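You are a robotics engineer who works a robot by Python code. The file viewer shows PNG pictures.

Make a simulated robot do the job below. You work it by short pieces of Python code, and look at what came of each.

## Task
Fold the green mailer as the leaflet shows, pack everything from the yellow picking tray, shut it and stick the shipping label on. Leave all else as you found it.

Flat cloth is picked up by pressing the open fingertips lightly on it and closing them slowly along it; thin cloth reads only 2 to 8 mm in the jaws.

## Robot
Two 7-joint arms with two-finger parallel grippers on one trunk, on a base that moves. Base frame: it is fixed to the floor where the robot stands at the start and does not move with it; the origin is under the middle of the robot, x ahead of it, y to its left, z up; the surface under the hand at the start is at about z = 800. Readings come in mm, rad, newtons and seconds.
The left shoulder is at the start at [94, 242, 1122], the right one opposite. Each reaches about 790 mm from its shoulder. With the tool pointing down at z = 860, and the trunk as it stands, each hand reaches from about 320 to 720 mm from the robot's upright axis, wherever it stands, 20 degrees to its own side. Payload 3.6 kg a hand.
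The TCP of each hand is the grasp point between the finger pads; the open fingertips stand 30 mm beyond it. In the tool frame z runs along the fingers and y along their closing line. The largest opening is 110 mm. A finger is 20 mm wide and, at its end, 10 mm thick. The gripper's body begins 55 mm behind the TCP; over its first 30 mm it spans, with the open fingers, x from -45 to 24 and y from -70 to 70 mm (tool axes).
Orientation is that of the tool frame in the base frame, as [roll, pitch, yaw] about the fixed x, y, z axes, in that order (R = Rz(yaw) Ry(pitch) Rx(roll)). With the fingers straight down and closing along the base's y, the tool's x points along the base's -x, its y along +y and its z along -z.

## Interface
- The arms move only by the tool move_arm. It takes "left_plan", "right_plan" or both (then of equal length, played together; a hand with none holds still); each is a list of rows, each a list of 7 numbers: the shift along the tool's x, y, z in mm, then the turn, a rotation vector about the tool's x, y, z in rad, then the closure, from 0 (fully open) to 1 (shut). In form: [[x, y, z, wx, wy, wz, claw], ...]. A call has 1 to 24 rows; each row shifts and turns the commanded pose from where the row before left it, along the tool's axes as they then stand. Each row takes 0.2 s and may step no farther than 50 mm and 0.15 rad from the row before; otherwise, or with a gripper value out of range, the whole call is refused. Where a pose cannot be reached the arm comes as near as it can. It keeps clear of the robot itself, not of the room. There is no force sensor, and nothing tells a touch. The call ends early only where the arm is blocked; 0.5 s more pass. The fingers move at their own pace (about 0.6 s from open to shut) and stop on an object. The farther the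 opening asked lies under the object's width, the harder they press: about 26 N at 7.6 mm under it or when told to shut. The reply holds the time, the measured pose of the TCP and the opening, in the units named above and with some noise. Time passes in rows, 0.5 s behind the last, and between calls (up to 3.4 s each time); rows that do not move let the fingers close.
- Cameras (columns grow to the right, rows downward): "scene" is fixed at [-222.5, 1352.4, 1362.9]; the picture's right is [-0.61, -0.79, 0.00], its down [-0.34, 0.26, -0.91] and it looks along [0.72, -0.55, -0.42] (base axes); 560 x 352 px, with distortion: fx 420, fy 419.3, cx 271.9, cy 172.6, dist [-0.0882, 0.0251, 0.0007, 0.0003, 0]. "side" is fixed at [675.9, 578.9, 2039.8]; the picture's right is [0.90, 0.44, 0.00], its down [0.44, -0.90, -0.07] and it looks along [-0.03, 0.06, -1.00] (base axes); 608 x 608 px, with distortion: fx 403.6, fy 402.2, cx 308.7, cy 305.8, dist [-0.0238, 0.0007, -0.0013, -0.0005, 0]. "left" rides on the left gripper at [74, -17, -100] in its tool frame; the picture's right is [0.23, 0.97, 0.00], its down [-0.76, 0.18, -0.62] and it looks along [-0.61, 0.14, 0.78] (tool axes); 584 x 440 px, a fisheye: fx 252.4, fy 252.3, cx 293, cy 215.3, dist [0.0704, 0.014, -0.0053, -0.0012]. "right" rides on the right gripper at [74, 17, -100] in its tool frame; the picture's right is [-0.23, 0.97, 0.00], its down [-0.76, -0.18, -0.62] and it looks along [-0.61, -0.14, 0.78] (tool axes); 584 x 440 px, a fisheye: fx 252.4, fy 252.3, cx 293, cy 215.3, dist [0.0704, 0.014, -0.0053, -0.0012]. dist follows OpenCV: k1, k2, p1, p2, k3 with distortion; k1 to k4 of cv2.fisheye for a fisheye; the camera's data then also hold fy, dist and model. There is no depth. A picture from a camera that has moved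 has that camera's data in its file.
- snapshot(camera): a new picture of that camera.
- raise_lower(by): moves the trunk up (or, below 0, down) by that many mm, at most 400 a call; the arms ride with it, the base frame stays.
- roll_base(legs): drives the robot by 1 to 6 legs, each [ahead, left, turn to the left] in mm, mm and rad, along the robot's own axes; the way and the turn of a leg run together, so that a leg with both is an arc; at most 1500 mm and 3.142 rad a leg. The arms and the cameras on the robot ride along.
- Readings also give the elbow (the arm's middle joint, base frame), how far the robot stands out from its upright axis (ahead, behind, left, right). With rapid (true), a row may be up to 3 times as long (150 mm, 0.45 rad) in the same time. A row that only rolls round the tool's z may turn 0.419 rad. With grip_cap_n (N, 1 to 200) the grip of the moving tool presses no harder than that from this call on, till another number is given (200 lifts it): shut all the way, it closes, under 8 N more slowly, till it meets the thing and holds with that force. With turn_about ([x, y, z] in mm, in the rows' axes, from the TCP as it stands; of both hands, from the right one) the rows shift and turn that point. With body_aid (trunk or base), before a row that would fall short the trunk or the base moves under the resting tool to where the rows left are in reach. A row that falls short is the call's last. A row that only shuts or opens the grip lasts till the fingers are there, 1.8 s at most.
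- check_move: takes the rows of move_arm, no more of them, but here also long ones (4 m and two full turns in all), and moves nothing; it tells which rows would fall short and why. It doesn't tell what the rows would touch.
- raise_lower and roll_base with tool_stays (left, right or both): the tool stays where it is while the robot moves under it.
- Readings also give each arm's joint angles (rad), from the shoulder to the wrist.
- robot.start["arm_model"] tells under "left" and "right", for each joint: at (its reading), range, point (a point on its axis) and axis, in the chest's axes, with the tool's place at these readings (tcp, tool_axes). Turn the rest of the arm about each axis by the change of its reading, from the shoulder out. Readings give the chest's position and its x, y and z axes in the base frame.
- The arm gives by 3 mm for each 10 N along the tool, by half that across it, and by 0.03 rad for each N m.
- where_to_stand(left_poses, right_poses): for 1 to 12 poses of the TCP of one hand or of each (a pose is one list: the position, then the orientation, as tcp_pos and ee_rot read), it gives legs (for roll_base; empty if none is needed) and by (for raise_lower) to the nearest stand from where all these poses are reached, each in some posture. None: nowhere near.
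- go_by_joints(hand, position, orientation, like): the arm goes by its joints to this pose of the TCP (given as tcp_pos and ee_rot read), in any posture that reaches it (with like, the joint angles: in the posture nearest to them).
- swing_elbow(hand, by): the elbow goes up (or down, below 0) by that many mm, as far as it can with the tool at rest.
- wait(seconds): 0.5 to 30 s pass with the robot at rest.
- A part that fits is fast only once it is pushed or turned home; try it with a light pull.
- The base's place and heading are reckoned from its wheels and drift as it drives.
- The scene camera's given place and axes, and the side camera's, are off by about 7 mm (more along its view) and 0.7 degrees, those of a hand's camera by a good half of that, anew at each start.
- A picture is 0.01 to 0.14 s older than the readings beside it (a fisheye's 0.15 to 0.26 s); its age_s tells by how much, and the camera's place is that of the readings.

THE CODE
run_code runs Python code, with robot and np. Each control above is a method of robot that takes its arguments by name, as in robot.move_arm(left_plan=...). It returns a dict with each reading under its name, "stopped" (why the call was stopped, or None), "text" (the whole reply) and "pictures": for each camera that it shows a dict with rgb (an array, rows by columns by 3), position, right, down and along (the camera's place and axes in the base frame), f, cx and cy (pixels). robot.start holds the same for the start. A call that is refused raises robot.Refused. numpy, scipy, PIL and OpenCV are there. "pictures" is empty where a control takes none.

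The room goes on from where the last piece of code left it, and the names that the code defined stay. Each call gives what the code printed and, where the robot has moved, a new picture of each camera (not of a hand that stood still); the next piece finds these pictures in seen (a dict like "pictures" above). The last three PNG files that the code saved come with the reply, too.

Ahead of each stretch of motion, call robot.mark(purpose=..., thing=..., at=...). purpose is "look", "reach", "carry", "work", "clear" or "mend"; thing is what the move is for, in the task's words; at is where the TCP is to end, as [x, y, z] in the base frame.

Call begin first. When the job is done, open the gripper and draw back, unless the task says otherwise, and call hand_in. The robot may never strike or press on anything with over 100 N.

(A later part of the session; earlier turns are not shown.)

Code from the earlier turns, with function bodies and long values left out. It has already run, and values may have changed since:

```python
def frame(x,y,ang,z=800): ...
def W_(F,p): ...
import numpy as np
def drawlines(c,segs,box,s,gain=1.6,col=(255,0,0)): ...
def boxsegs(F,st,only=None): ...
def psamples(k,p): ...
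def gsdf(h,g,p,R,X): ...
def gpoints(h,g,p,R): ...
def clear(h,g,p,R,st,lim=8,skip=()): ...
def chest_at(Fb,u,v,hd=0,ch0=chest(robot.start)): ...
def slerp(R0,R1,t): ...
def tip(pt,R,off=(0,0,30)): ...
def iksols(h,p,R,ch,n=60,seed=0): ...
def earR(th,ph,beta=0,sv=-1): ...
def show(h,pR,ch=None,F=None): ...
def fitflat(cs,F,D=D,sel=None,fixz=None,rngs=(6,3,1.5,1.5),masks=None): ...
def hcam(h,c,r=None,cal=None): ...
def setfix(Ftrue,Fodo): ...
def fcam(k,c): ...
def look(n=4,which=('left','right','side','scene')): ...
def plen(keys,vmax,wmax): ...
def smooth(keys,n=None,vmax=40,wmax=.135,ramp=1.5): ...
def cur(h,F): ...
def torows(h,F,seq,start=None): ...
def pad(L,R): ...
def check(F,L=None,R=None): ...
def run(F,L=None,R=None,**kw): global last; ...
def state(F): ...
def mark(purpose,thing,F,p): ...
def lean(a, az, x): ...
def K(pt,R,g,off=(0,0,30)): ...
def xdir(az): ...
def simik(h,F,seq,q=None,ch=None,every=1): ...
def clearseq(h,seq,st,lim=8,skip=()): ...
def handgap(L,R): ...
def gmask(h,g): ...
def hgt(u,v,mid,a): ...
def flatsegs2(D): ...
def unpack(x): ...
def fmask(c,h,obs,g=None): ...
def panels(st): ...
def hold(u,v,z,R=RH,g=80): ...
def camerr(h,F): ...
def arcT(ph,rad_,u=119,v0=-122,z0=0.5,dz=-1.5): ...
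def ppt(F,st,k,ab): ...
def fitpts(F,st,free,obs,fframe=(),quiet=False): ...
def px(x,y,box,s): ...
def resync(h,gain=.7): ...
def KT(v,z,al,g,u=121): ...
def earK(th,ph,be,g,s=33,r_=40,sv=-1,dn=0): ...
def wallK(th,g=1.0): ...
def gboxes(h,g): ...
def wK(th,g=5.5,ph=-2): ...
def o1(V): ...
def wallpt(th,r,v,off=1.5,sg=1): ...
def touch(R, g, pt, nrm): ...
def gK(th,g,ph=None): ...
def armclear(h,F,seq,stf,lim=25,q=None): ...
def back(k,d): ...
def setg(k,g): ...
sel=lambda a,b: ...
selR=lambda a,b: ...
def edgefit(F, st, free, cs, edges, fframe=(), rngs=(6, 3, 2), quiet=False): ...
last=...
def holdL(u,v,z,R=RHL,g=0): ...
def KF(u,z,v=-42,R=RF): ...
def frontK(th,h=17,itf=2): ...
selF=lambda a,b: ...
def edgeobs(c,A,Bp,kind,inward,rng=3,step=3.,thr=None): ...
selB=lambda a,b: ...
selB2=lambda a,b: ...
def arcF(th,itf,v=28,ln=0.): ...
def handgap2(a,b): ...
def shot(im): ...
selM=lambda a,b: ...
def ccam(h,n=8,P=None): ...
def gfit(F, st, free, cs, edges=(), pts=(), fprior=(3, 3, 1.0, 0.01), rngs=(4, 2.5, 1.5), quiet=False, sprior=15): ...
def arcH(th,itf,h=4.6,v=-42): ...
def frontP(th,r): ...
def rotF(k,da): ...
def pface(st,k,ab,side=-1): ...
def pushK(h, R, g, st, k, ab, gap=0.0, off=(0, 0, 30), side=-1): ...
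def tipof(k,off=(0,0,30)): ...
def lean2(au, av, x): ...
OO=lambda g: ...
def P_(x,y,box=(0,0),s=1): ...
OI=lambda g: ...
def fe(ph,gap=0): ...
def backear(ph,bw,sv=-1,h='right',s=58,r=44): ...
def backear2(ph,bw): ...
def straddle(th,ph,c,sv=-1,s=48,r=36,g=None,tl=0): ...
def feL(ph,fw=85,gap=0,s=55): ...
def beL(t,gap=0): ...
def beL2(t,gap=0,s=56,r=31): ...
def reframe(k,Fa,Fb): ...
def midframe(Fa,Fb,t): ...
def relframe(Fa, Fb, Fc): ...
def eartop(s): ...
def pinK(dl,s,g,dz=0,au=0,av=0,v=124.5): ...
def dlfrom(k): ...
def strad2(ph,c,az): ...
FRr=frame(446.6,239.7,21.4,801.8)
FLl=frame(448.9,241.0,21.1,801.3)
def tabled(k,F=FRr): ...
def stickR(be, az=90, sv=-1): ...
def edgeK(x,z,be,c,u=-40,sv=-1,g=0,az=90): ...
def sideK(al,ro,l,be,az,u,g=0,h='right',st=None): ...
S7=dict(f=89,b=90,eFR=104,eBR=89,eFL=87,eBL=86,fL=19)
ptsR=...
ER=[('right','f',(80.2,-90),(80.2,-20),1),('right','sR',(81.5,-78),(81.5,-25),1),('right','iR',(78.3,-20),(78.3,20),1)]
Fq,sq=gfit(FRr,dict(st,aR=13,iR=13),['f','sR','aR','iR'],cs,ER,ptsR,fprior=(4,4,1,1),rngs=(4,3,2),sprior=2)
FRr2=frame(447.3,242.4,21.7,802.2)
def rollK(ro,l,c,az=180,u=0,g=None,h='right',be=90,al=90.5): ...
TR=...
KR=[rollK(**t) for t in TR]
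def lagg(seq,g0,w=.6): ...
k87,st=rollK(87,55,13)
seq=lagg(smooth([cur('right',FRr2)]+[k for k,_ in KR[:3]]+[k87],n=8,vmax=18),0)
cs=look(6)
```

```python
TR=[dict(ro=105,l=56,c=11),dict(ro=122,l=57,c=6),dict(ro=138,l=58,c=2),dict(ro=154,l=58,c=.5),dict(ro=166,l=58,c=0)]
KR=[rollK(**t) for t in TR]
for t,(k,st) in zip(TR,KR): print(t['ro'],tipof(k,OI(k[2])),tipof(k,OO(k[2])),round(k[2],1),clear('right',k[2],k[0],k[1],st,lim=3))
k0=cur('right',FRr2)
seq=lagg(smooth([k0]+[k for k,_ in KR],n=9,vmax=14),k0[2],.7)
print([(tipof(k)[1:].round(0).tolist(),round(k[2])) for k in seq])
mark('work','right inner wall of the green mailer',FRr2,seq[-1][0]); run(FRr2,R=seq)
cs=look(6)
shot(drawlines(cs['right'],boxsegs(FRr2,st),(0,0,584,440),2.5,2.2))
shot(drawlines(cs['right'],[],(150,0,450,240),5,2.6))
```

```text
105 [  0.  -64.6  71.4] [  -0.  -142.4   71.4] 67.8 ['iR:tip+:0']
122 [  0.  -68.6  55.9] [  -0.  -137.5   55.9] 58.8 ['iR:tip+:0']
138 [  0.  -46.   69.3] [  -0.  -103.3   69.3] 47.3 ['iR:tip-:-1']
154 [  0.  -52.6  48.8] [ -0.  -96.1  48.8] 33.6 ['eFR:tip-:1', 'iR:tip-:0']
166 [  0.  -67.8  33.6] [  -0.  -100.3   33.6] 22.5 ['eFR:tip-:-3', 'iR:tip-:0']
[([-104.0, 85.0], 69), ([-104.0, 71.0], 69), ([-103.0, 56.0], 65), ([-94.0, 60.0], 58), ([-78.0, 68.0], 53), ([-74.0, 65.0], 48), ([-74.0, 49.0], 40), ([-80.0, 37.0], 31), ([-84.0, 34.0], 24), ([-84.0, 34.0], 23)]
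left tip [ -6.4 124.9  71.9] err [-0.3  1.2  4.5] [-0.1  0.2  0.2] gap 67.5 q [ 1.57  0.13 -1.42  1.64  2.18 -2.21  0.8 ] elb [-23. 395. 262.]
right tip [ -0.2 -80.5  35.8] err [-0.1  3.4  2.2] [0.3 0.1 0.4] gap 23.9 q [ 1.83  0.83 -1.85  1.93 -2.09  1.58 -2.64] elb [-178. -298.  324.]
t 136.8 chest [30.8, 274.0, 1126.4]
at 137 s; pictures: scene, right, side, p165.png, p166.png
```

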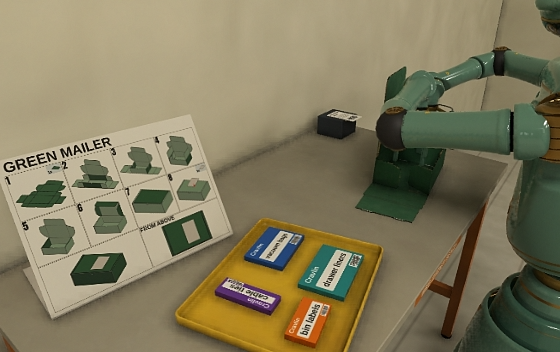

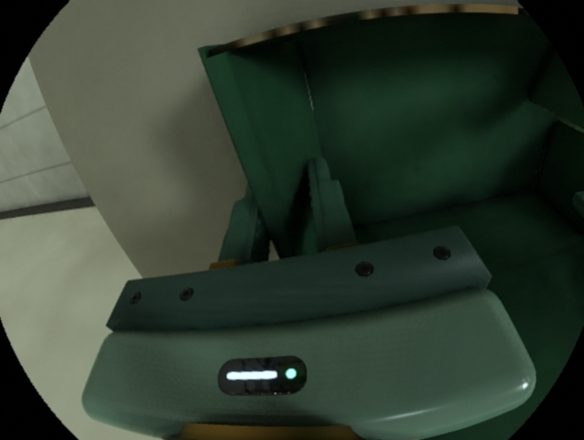

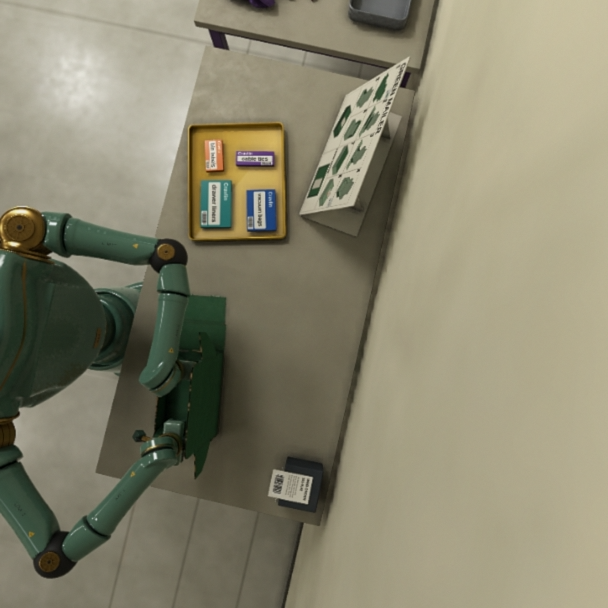

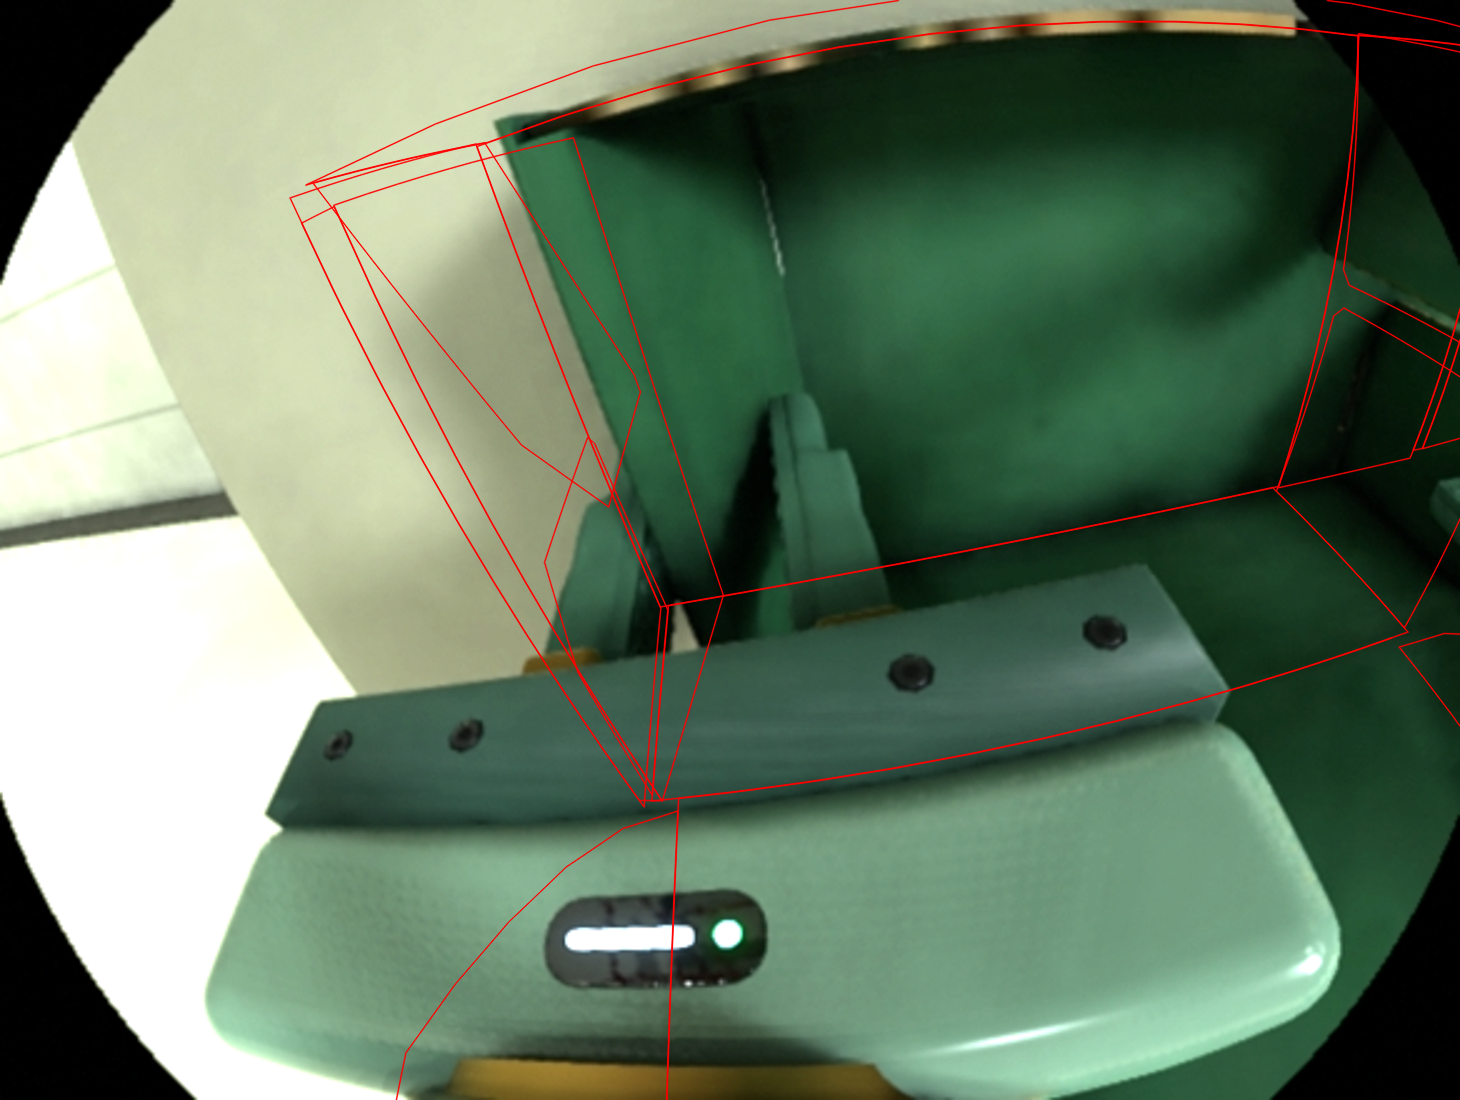

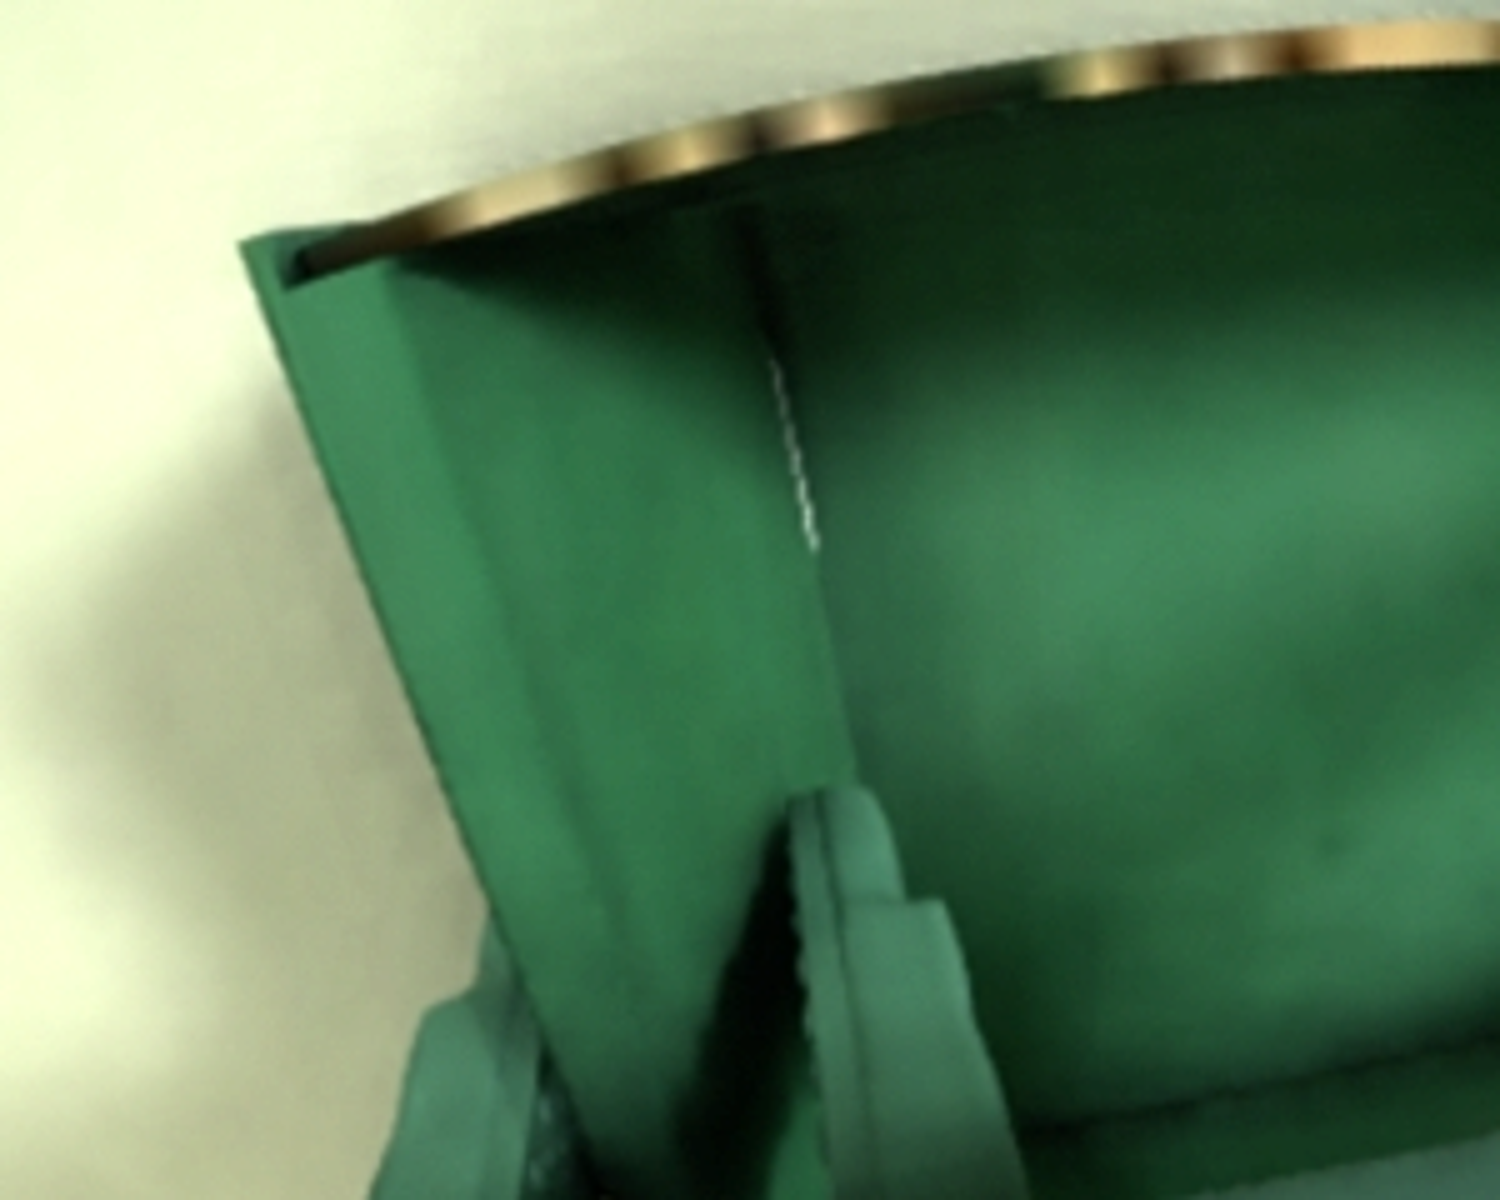

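```python
o=W_(FLl,[0,37,0]); Fq=frame(o[0],o[1],FLl['ang'],801.3)
st={**S7,'sR':90,'aR':83,'iR':83,'eFR':92,'eFL':125,'eBL':120}
shot(drawlines(cs['left'],boxsegs(Fq,st),(0,0,584,330),3,2.2))
shot(drawlines(cs['side'],boxsegs(Fq,st),(120,280,270,500),5,1.8))
shot(drawlines(cs['scene'],[],(340,60,480,230),6,1.6))
```

```text
at 137 s; pictures: p167.png, p168.png, p169.png
```

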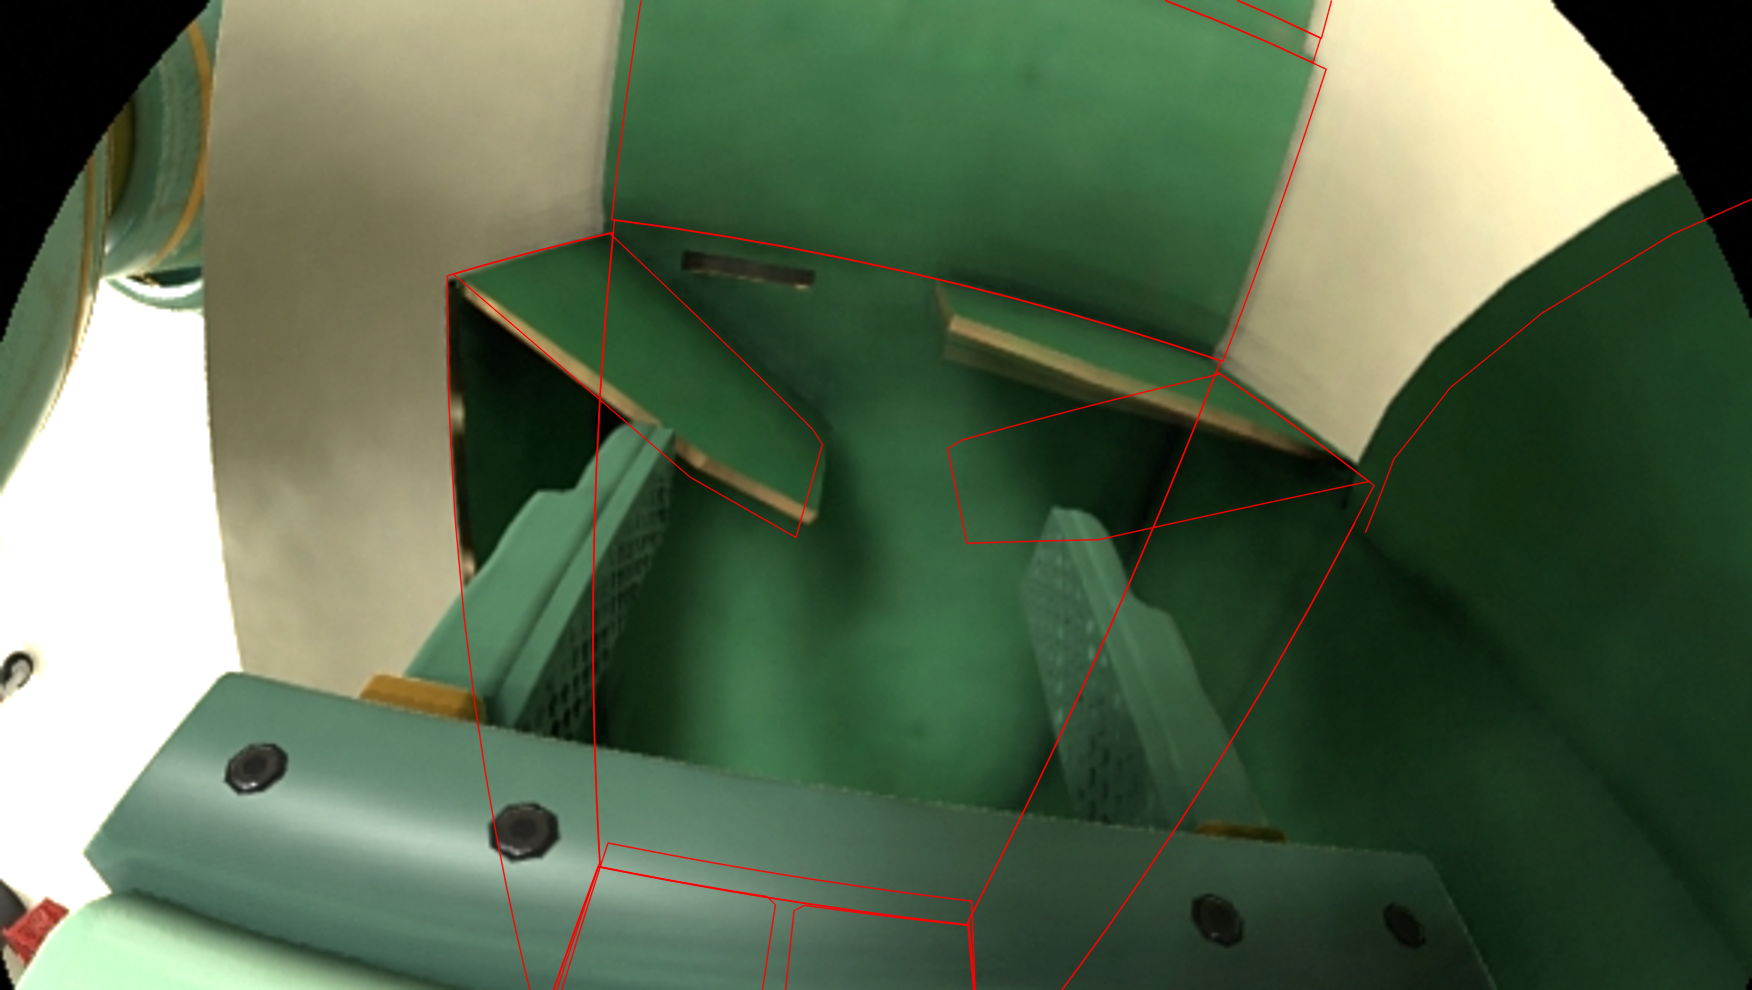

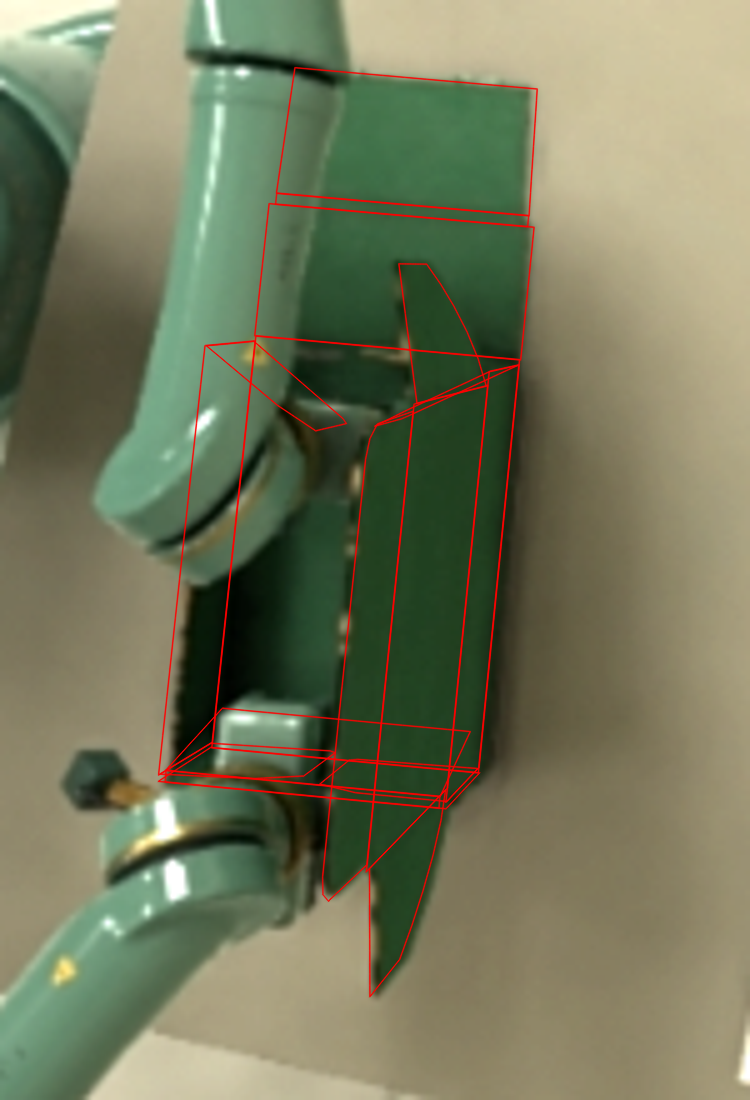

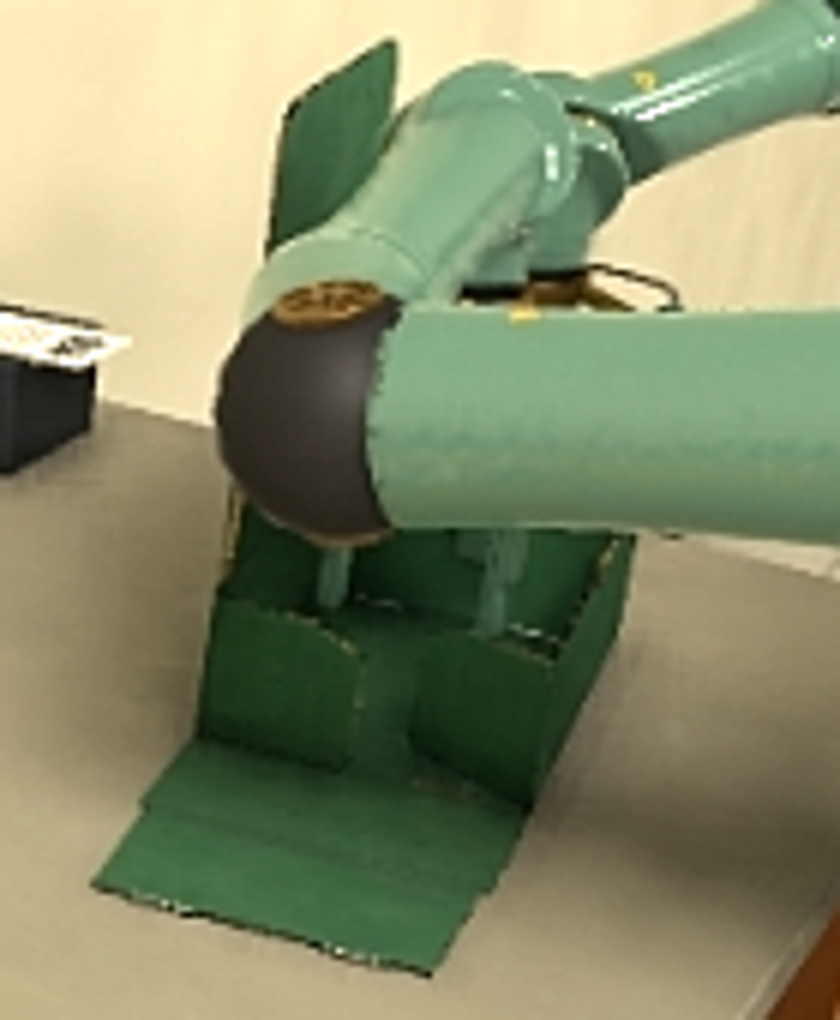

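```python
k0=cur('right',FRr2); print(tipof(k0),k0[2])
seq=[(k0[0]+np.array([0,dv,dz]),k0[1],g) for dv,dz,g in ((-1,-3,k0[2]),(-2,-7,18),(-3,-11,13),(-3,-14,0),(-3,-16,0),(-3,-18,0),(-3,-18,0))]
mark('work','right inner wall of the green mailer',FRr2,seq[-1][0]); run(FRr2,R=seq)
cs=look(4)
shot(drawlines(cs['right'],[],(150,0,450,260),5,2.8))
shot(drawlines(cs['scene'],[],(370,130,460,230),10,1.8))
shot(drawlines(cs['left'],[],(0,0,584,330),2.5,2.2))
```

```text
[  0.  -84.1  33.6] 22.5239404425147
left tip [ -6.4 124.9  74.5] err [-0.5  1.4  7.1] [-0.3 -0.   0.1] gap 67.0 q [ 1.56  0.13 -1.42  1.64  2.17 -2.21  0.79] elb [-20. 396. 259.]
right tip [  0.7 -82.6  34.3] err [ 0.5  3.9 18.7] [ 1.2 -0.5  0.2] gap 22.1 q [ 1.81  0.85 -1.84  1.92 -2.09  1.56 -2.64] elb [-186. -303.  321.]
t 138.5 chest [29.0, 273.6, 1128.9]
at 139 s; pictures: scene, side, p170.png, p171.png, p172.png
```

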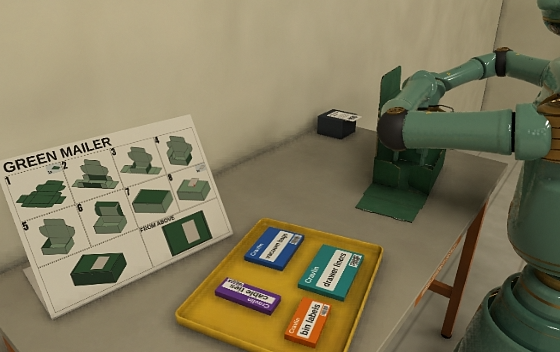

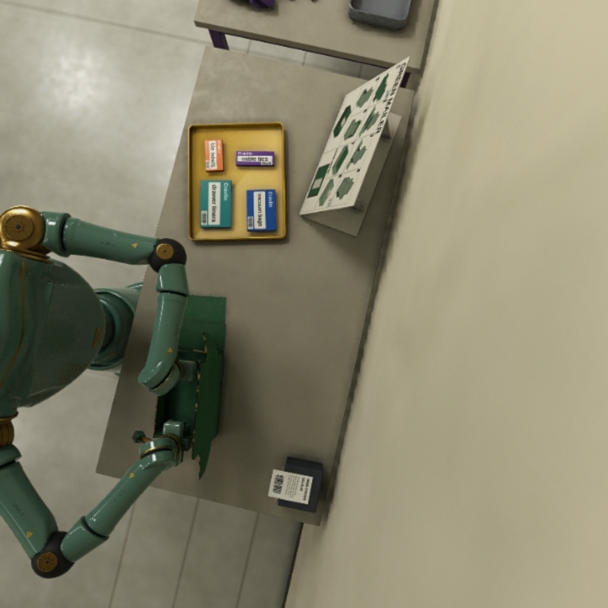

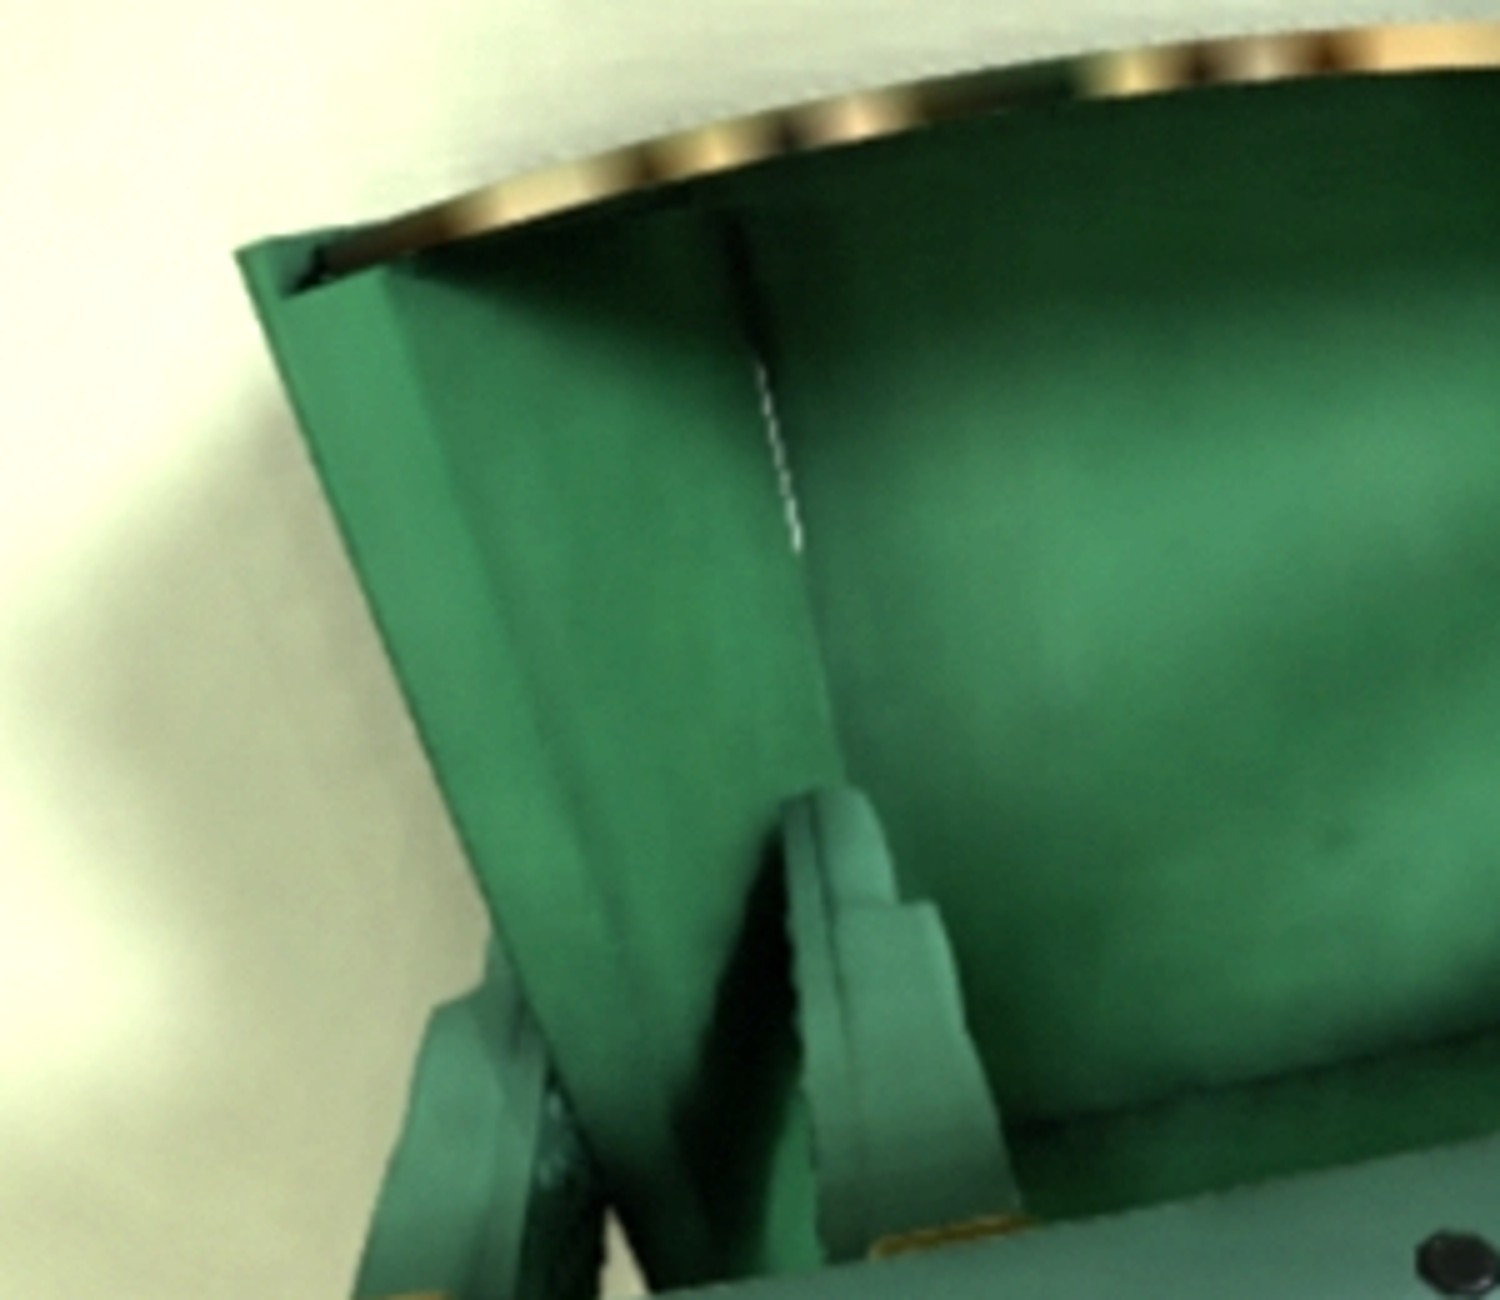

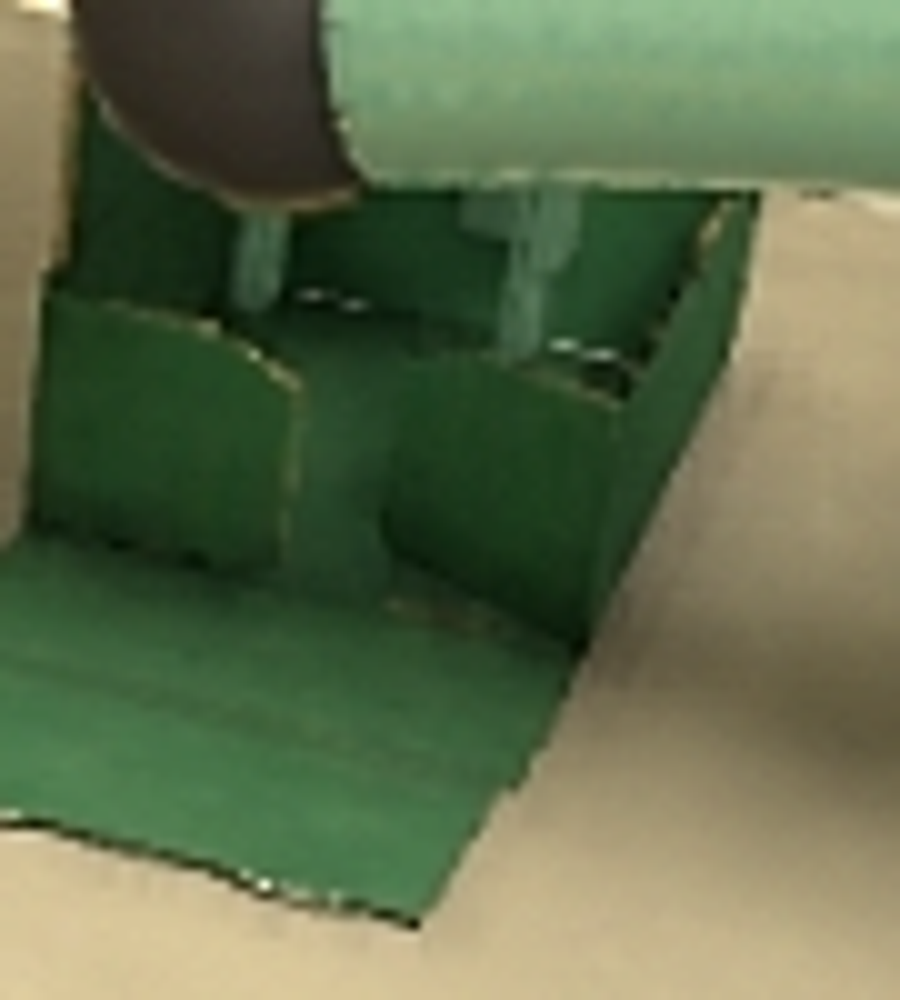

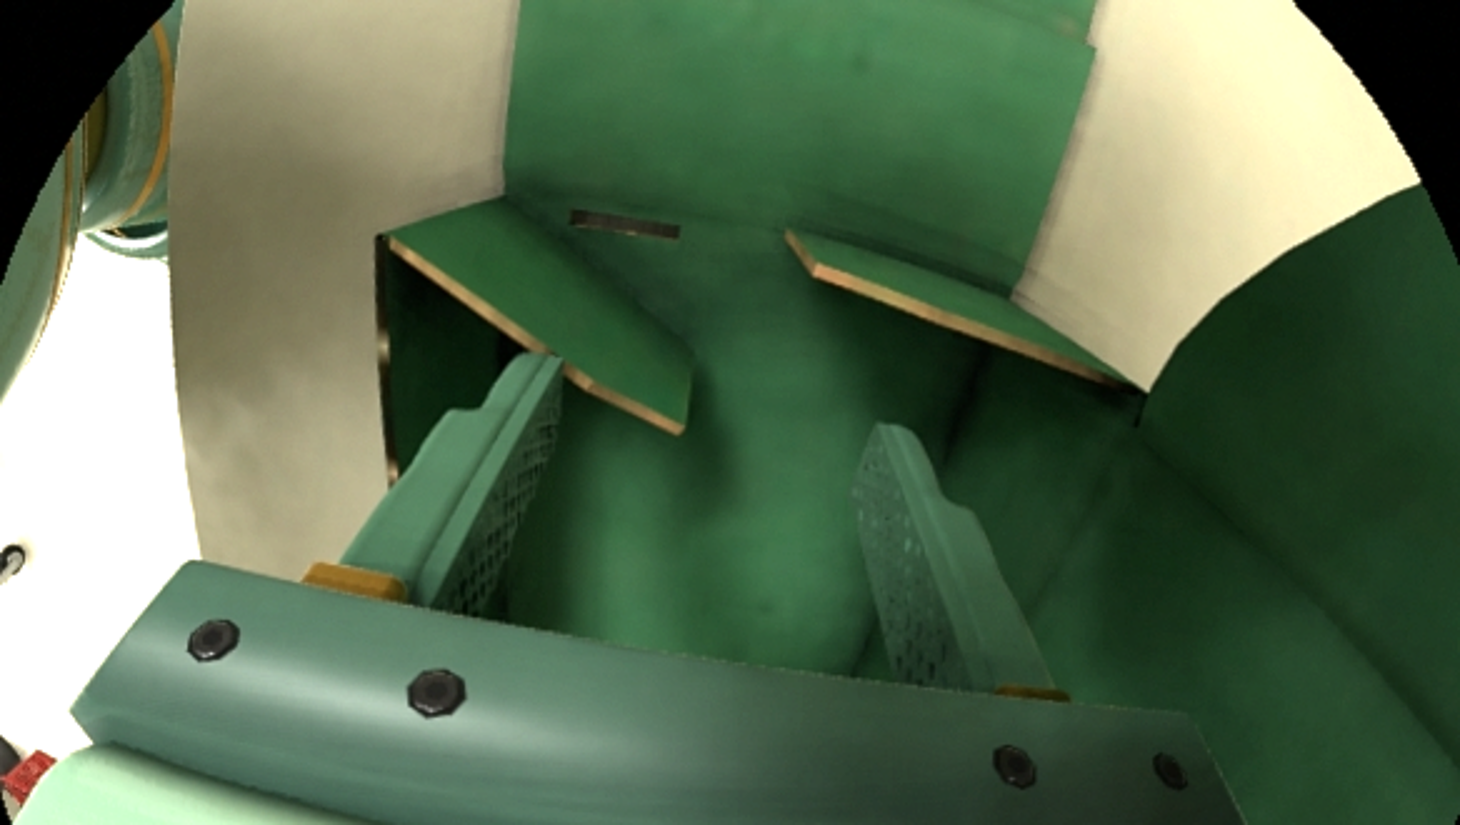

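```python
k0=cur('right',FRr2); R=k0[1]
def GK(v,z,g): return K([0,v,z],R,g)
seq=[GK(-85,28,0),GK(-82,34,0),GK(-79,32,34),GK(-78,22,34),GK(-78,12,34),GK(-78,9,34),GK(-78,9,34)]
mark('mend','right inner wall of the green mailer',FRr2,seq[-1][0]); run(FRr2,R=seq)
cs=look(4)
shot(drawlines(cs['right'],[],(130,0,430,260),5,2.8))
```

```text
left tip [ -6.7 124.9  73.1] err [-0.4  1.2  5.7] [-0.1  0.6  0.1] gap 68.1 q [ 1.57  0.13 -1.42  1.64  2.18 -2.21  0.79] elb [-21. 396. 261.]
right tip [ -0.9 -77.4   8.4] err [-0.9  0.5 -0.6] [0.1 0.1 0.4] gap 34.6 q [ 1.77  0.81 -1.87  1.91 -2.13  1.53 -2.6 ] elb [-177. -293.  312.]
t 140.0 chest [32.0, 273.3, 1127.3]
at 140 s; pictures: scene, right, side, p173.png
```

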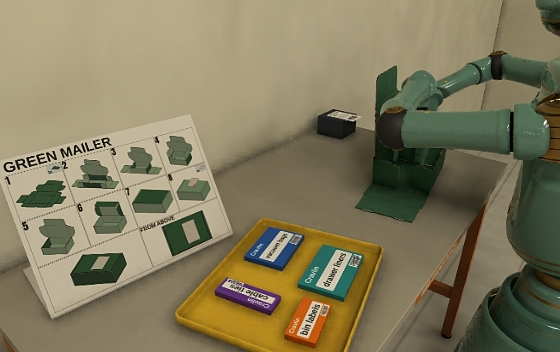

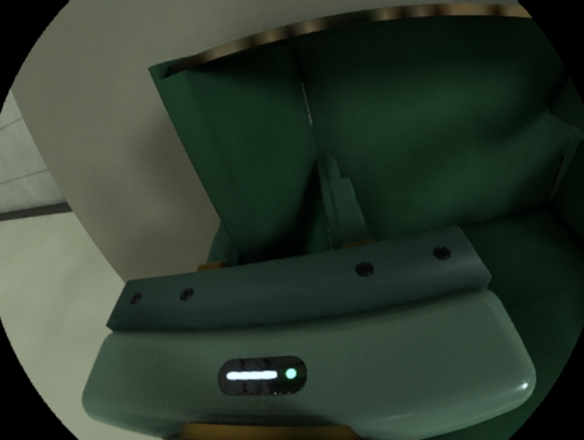

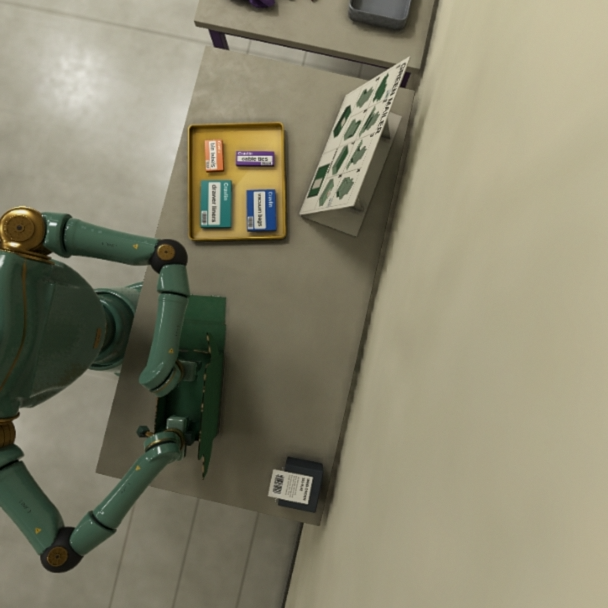

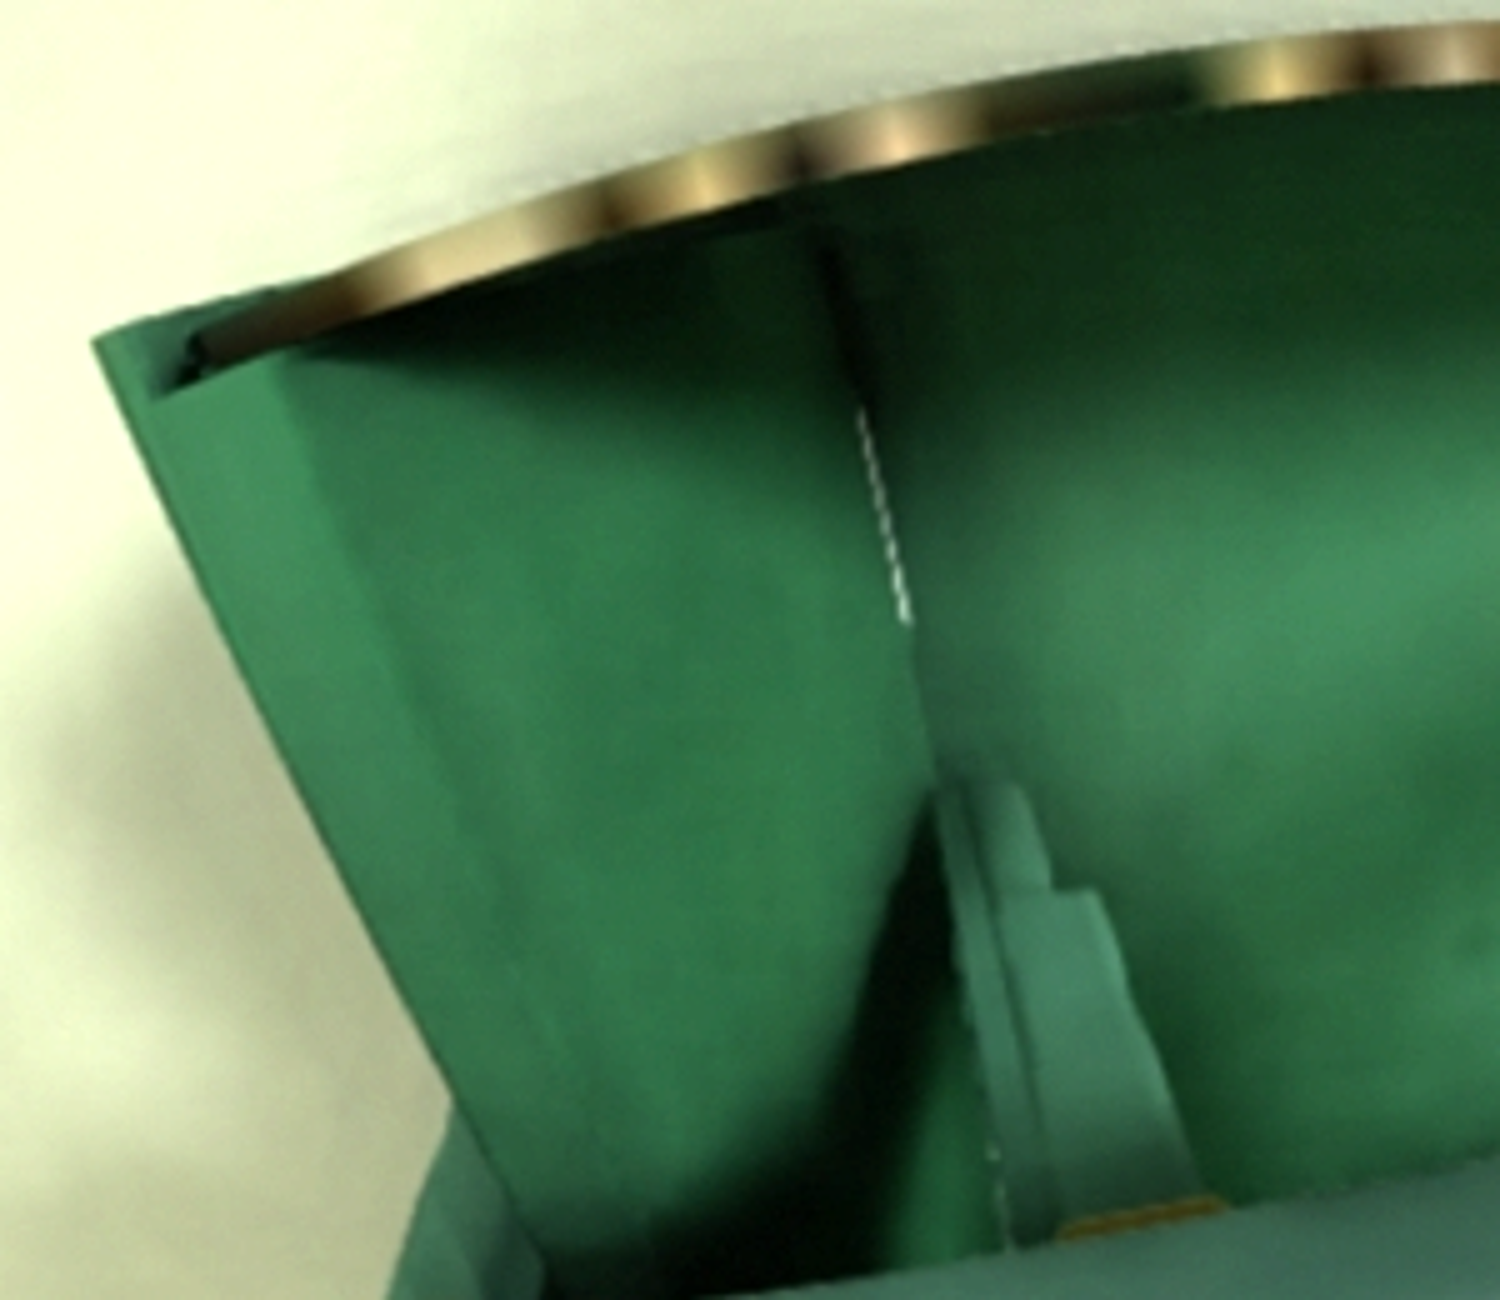

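```python
seq=[GK(-84,9.5,34),GK(-88,10.5,0),GK(-88.5,11,0),GK(-88.5,11,0),GK(-88.5,11,0)]
mark('work','right inner wall of the green mailer',FRr2,seq[-1][0]); run(FRr2,R=seq); print(last['text'][:600])
cs=look(4)
shot(drawlines(cs['right'],[],(130,0,430,260),5,2.8))
shot(drawlines(cs['scene'],[],(370,130,460,230),10,1.8))
```

```text
left tip [ -6.8 124.   73.9] err [-0.7  0.4  6.5] [-0.1  0.4  0.1] gap 67.4 q [ 1.56  0.13 -1.42  1.64  2.18 -2.21  0.8 ] elb [-21. 396. 261.]
right tip [ -1.  -88.9   9.2] err [-1.  -0.4 -1.8] [ 0.1 -0.1  0.4] gap 8.9 q [ 1.78  0.84 -1.87  1.91 -2.12  1.53 -2.63] elb [-182. -300.  313.]
t 141.1 chest [32.3, 273.1, 1127.3]
time_s: 141.1
left_tcp_pos: [396.6, 353.5, 906.0]
left_ee_rot: [-3.113, -0.068, 1.925]
left_finger_gap: 67.4
left_joint angles: [1.564, 0.129, -1.422, 1.641, 2.18, -2.213, 0.796]
left_elbow: [281.9, 602.5, 1063.0]
right_tcp_pos: [479.2, 159.4, 841.4]
right_ee_rot: [3.14, 0.001, -2.756]
right_finger_gap: 8.9
right_joint angles: [1.777, 0.838, -1.871, 1.909, -2.122, 1.531, -2.628]
right_elbow: [389.6, -103.8, 1115.2]
right joints allow a turn about the tool's z of: [6.109, -0.349]
trunk travel left (down, up): [-240.0, 523.0]
robot x, y, heading: [-35.9, 256.3, 0.257]
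stands out: [535.0, 291.0,
at 141 s; pictures: scene, right, side, p174.png, p175.png
```

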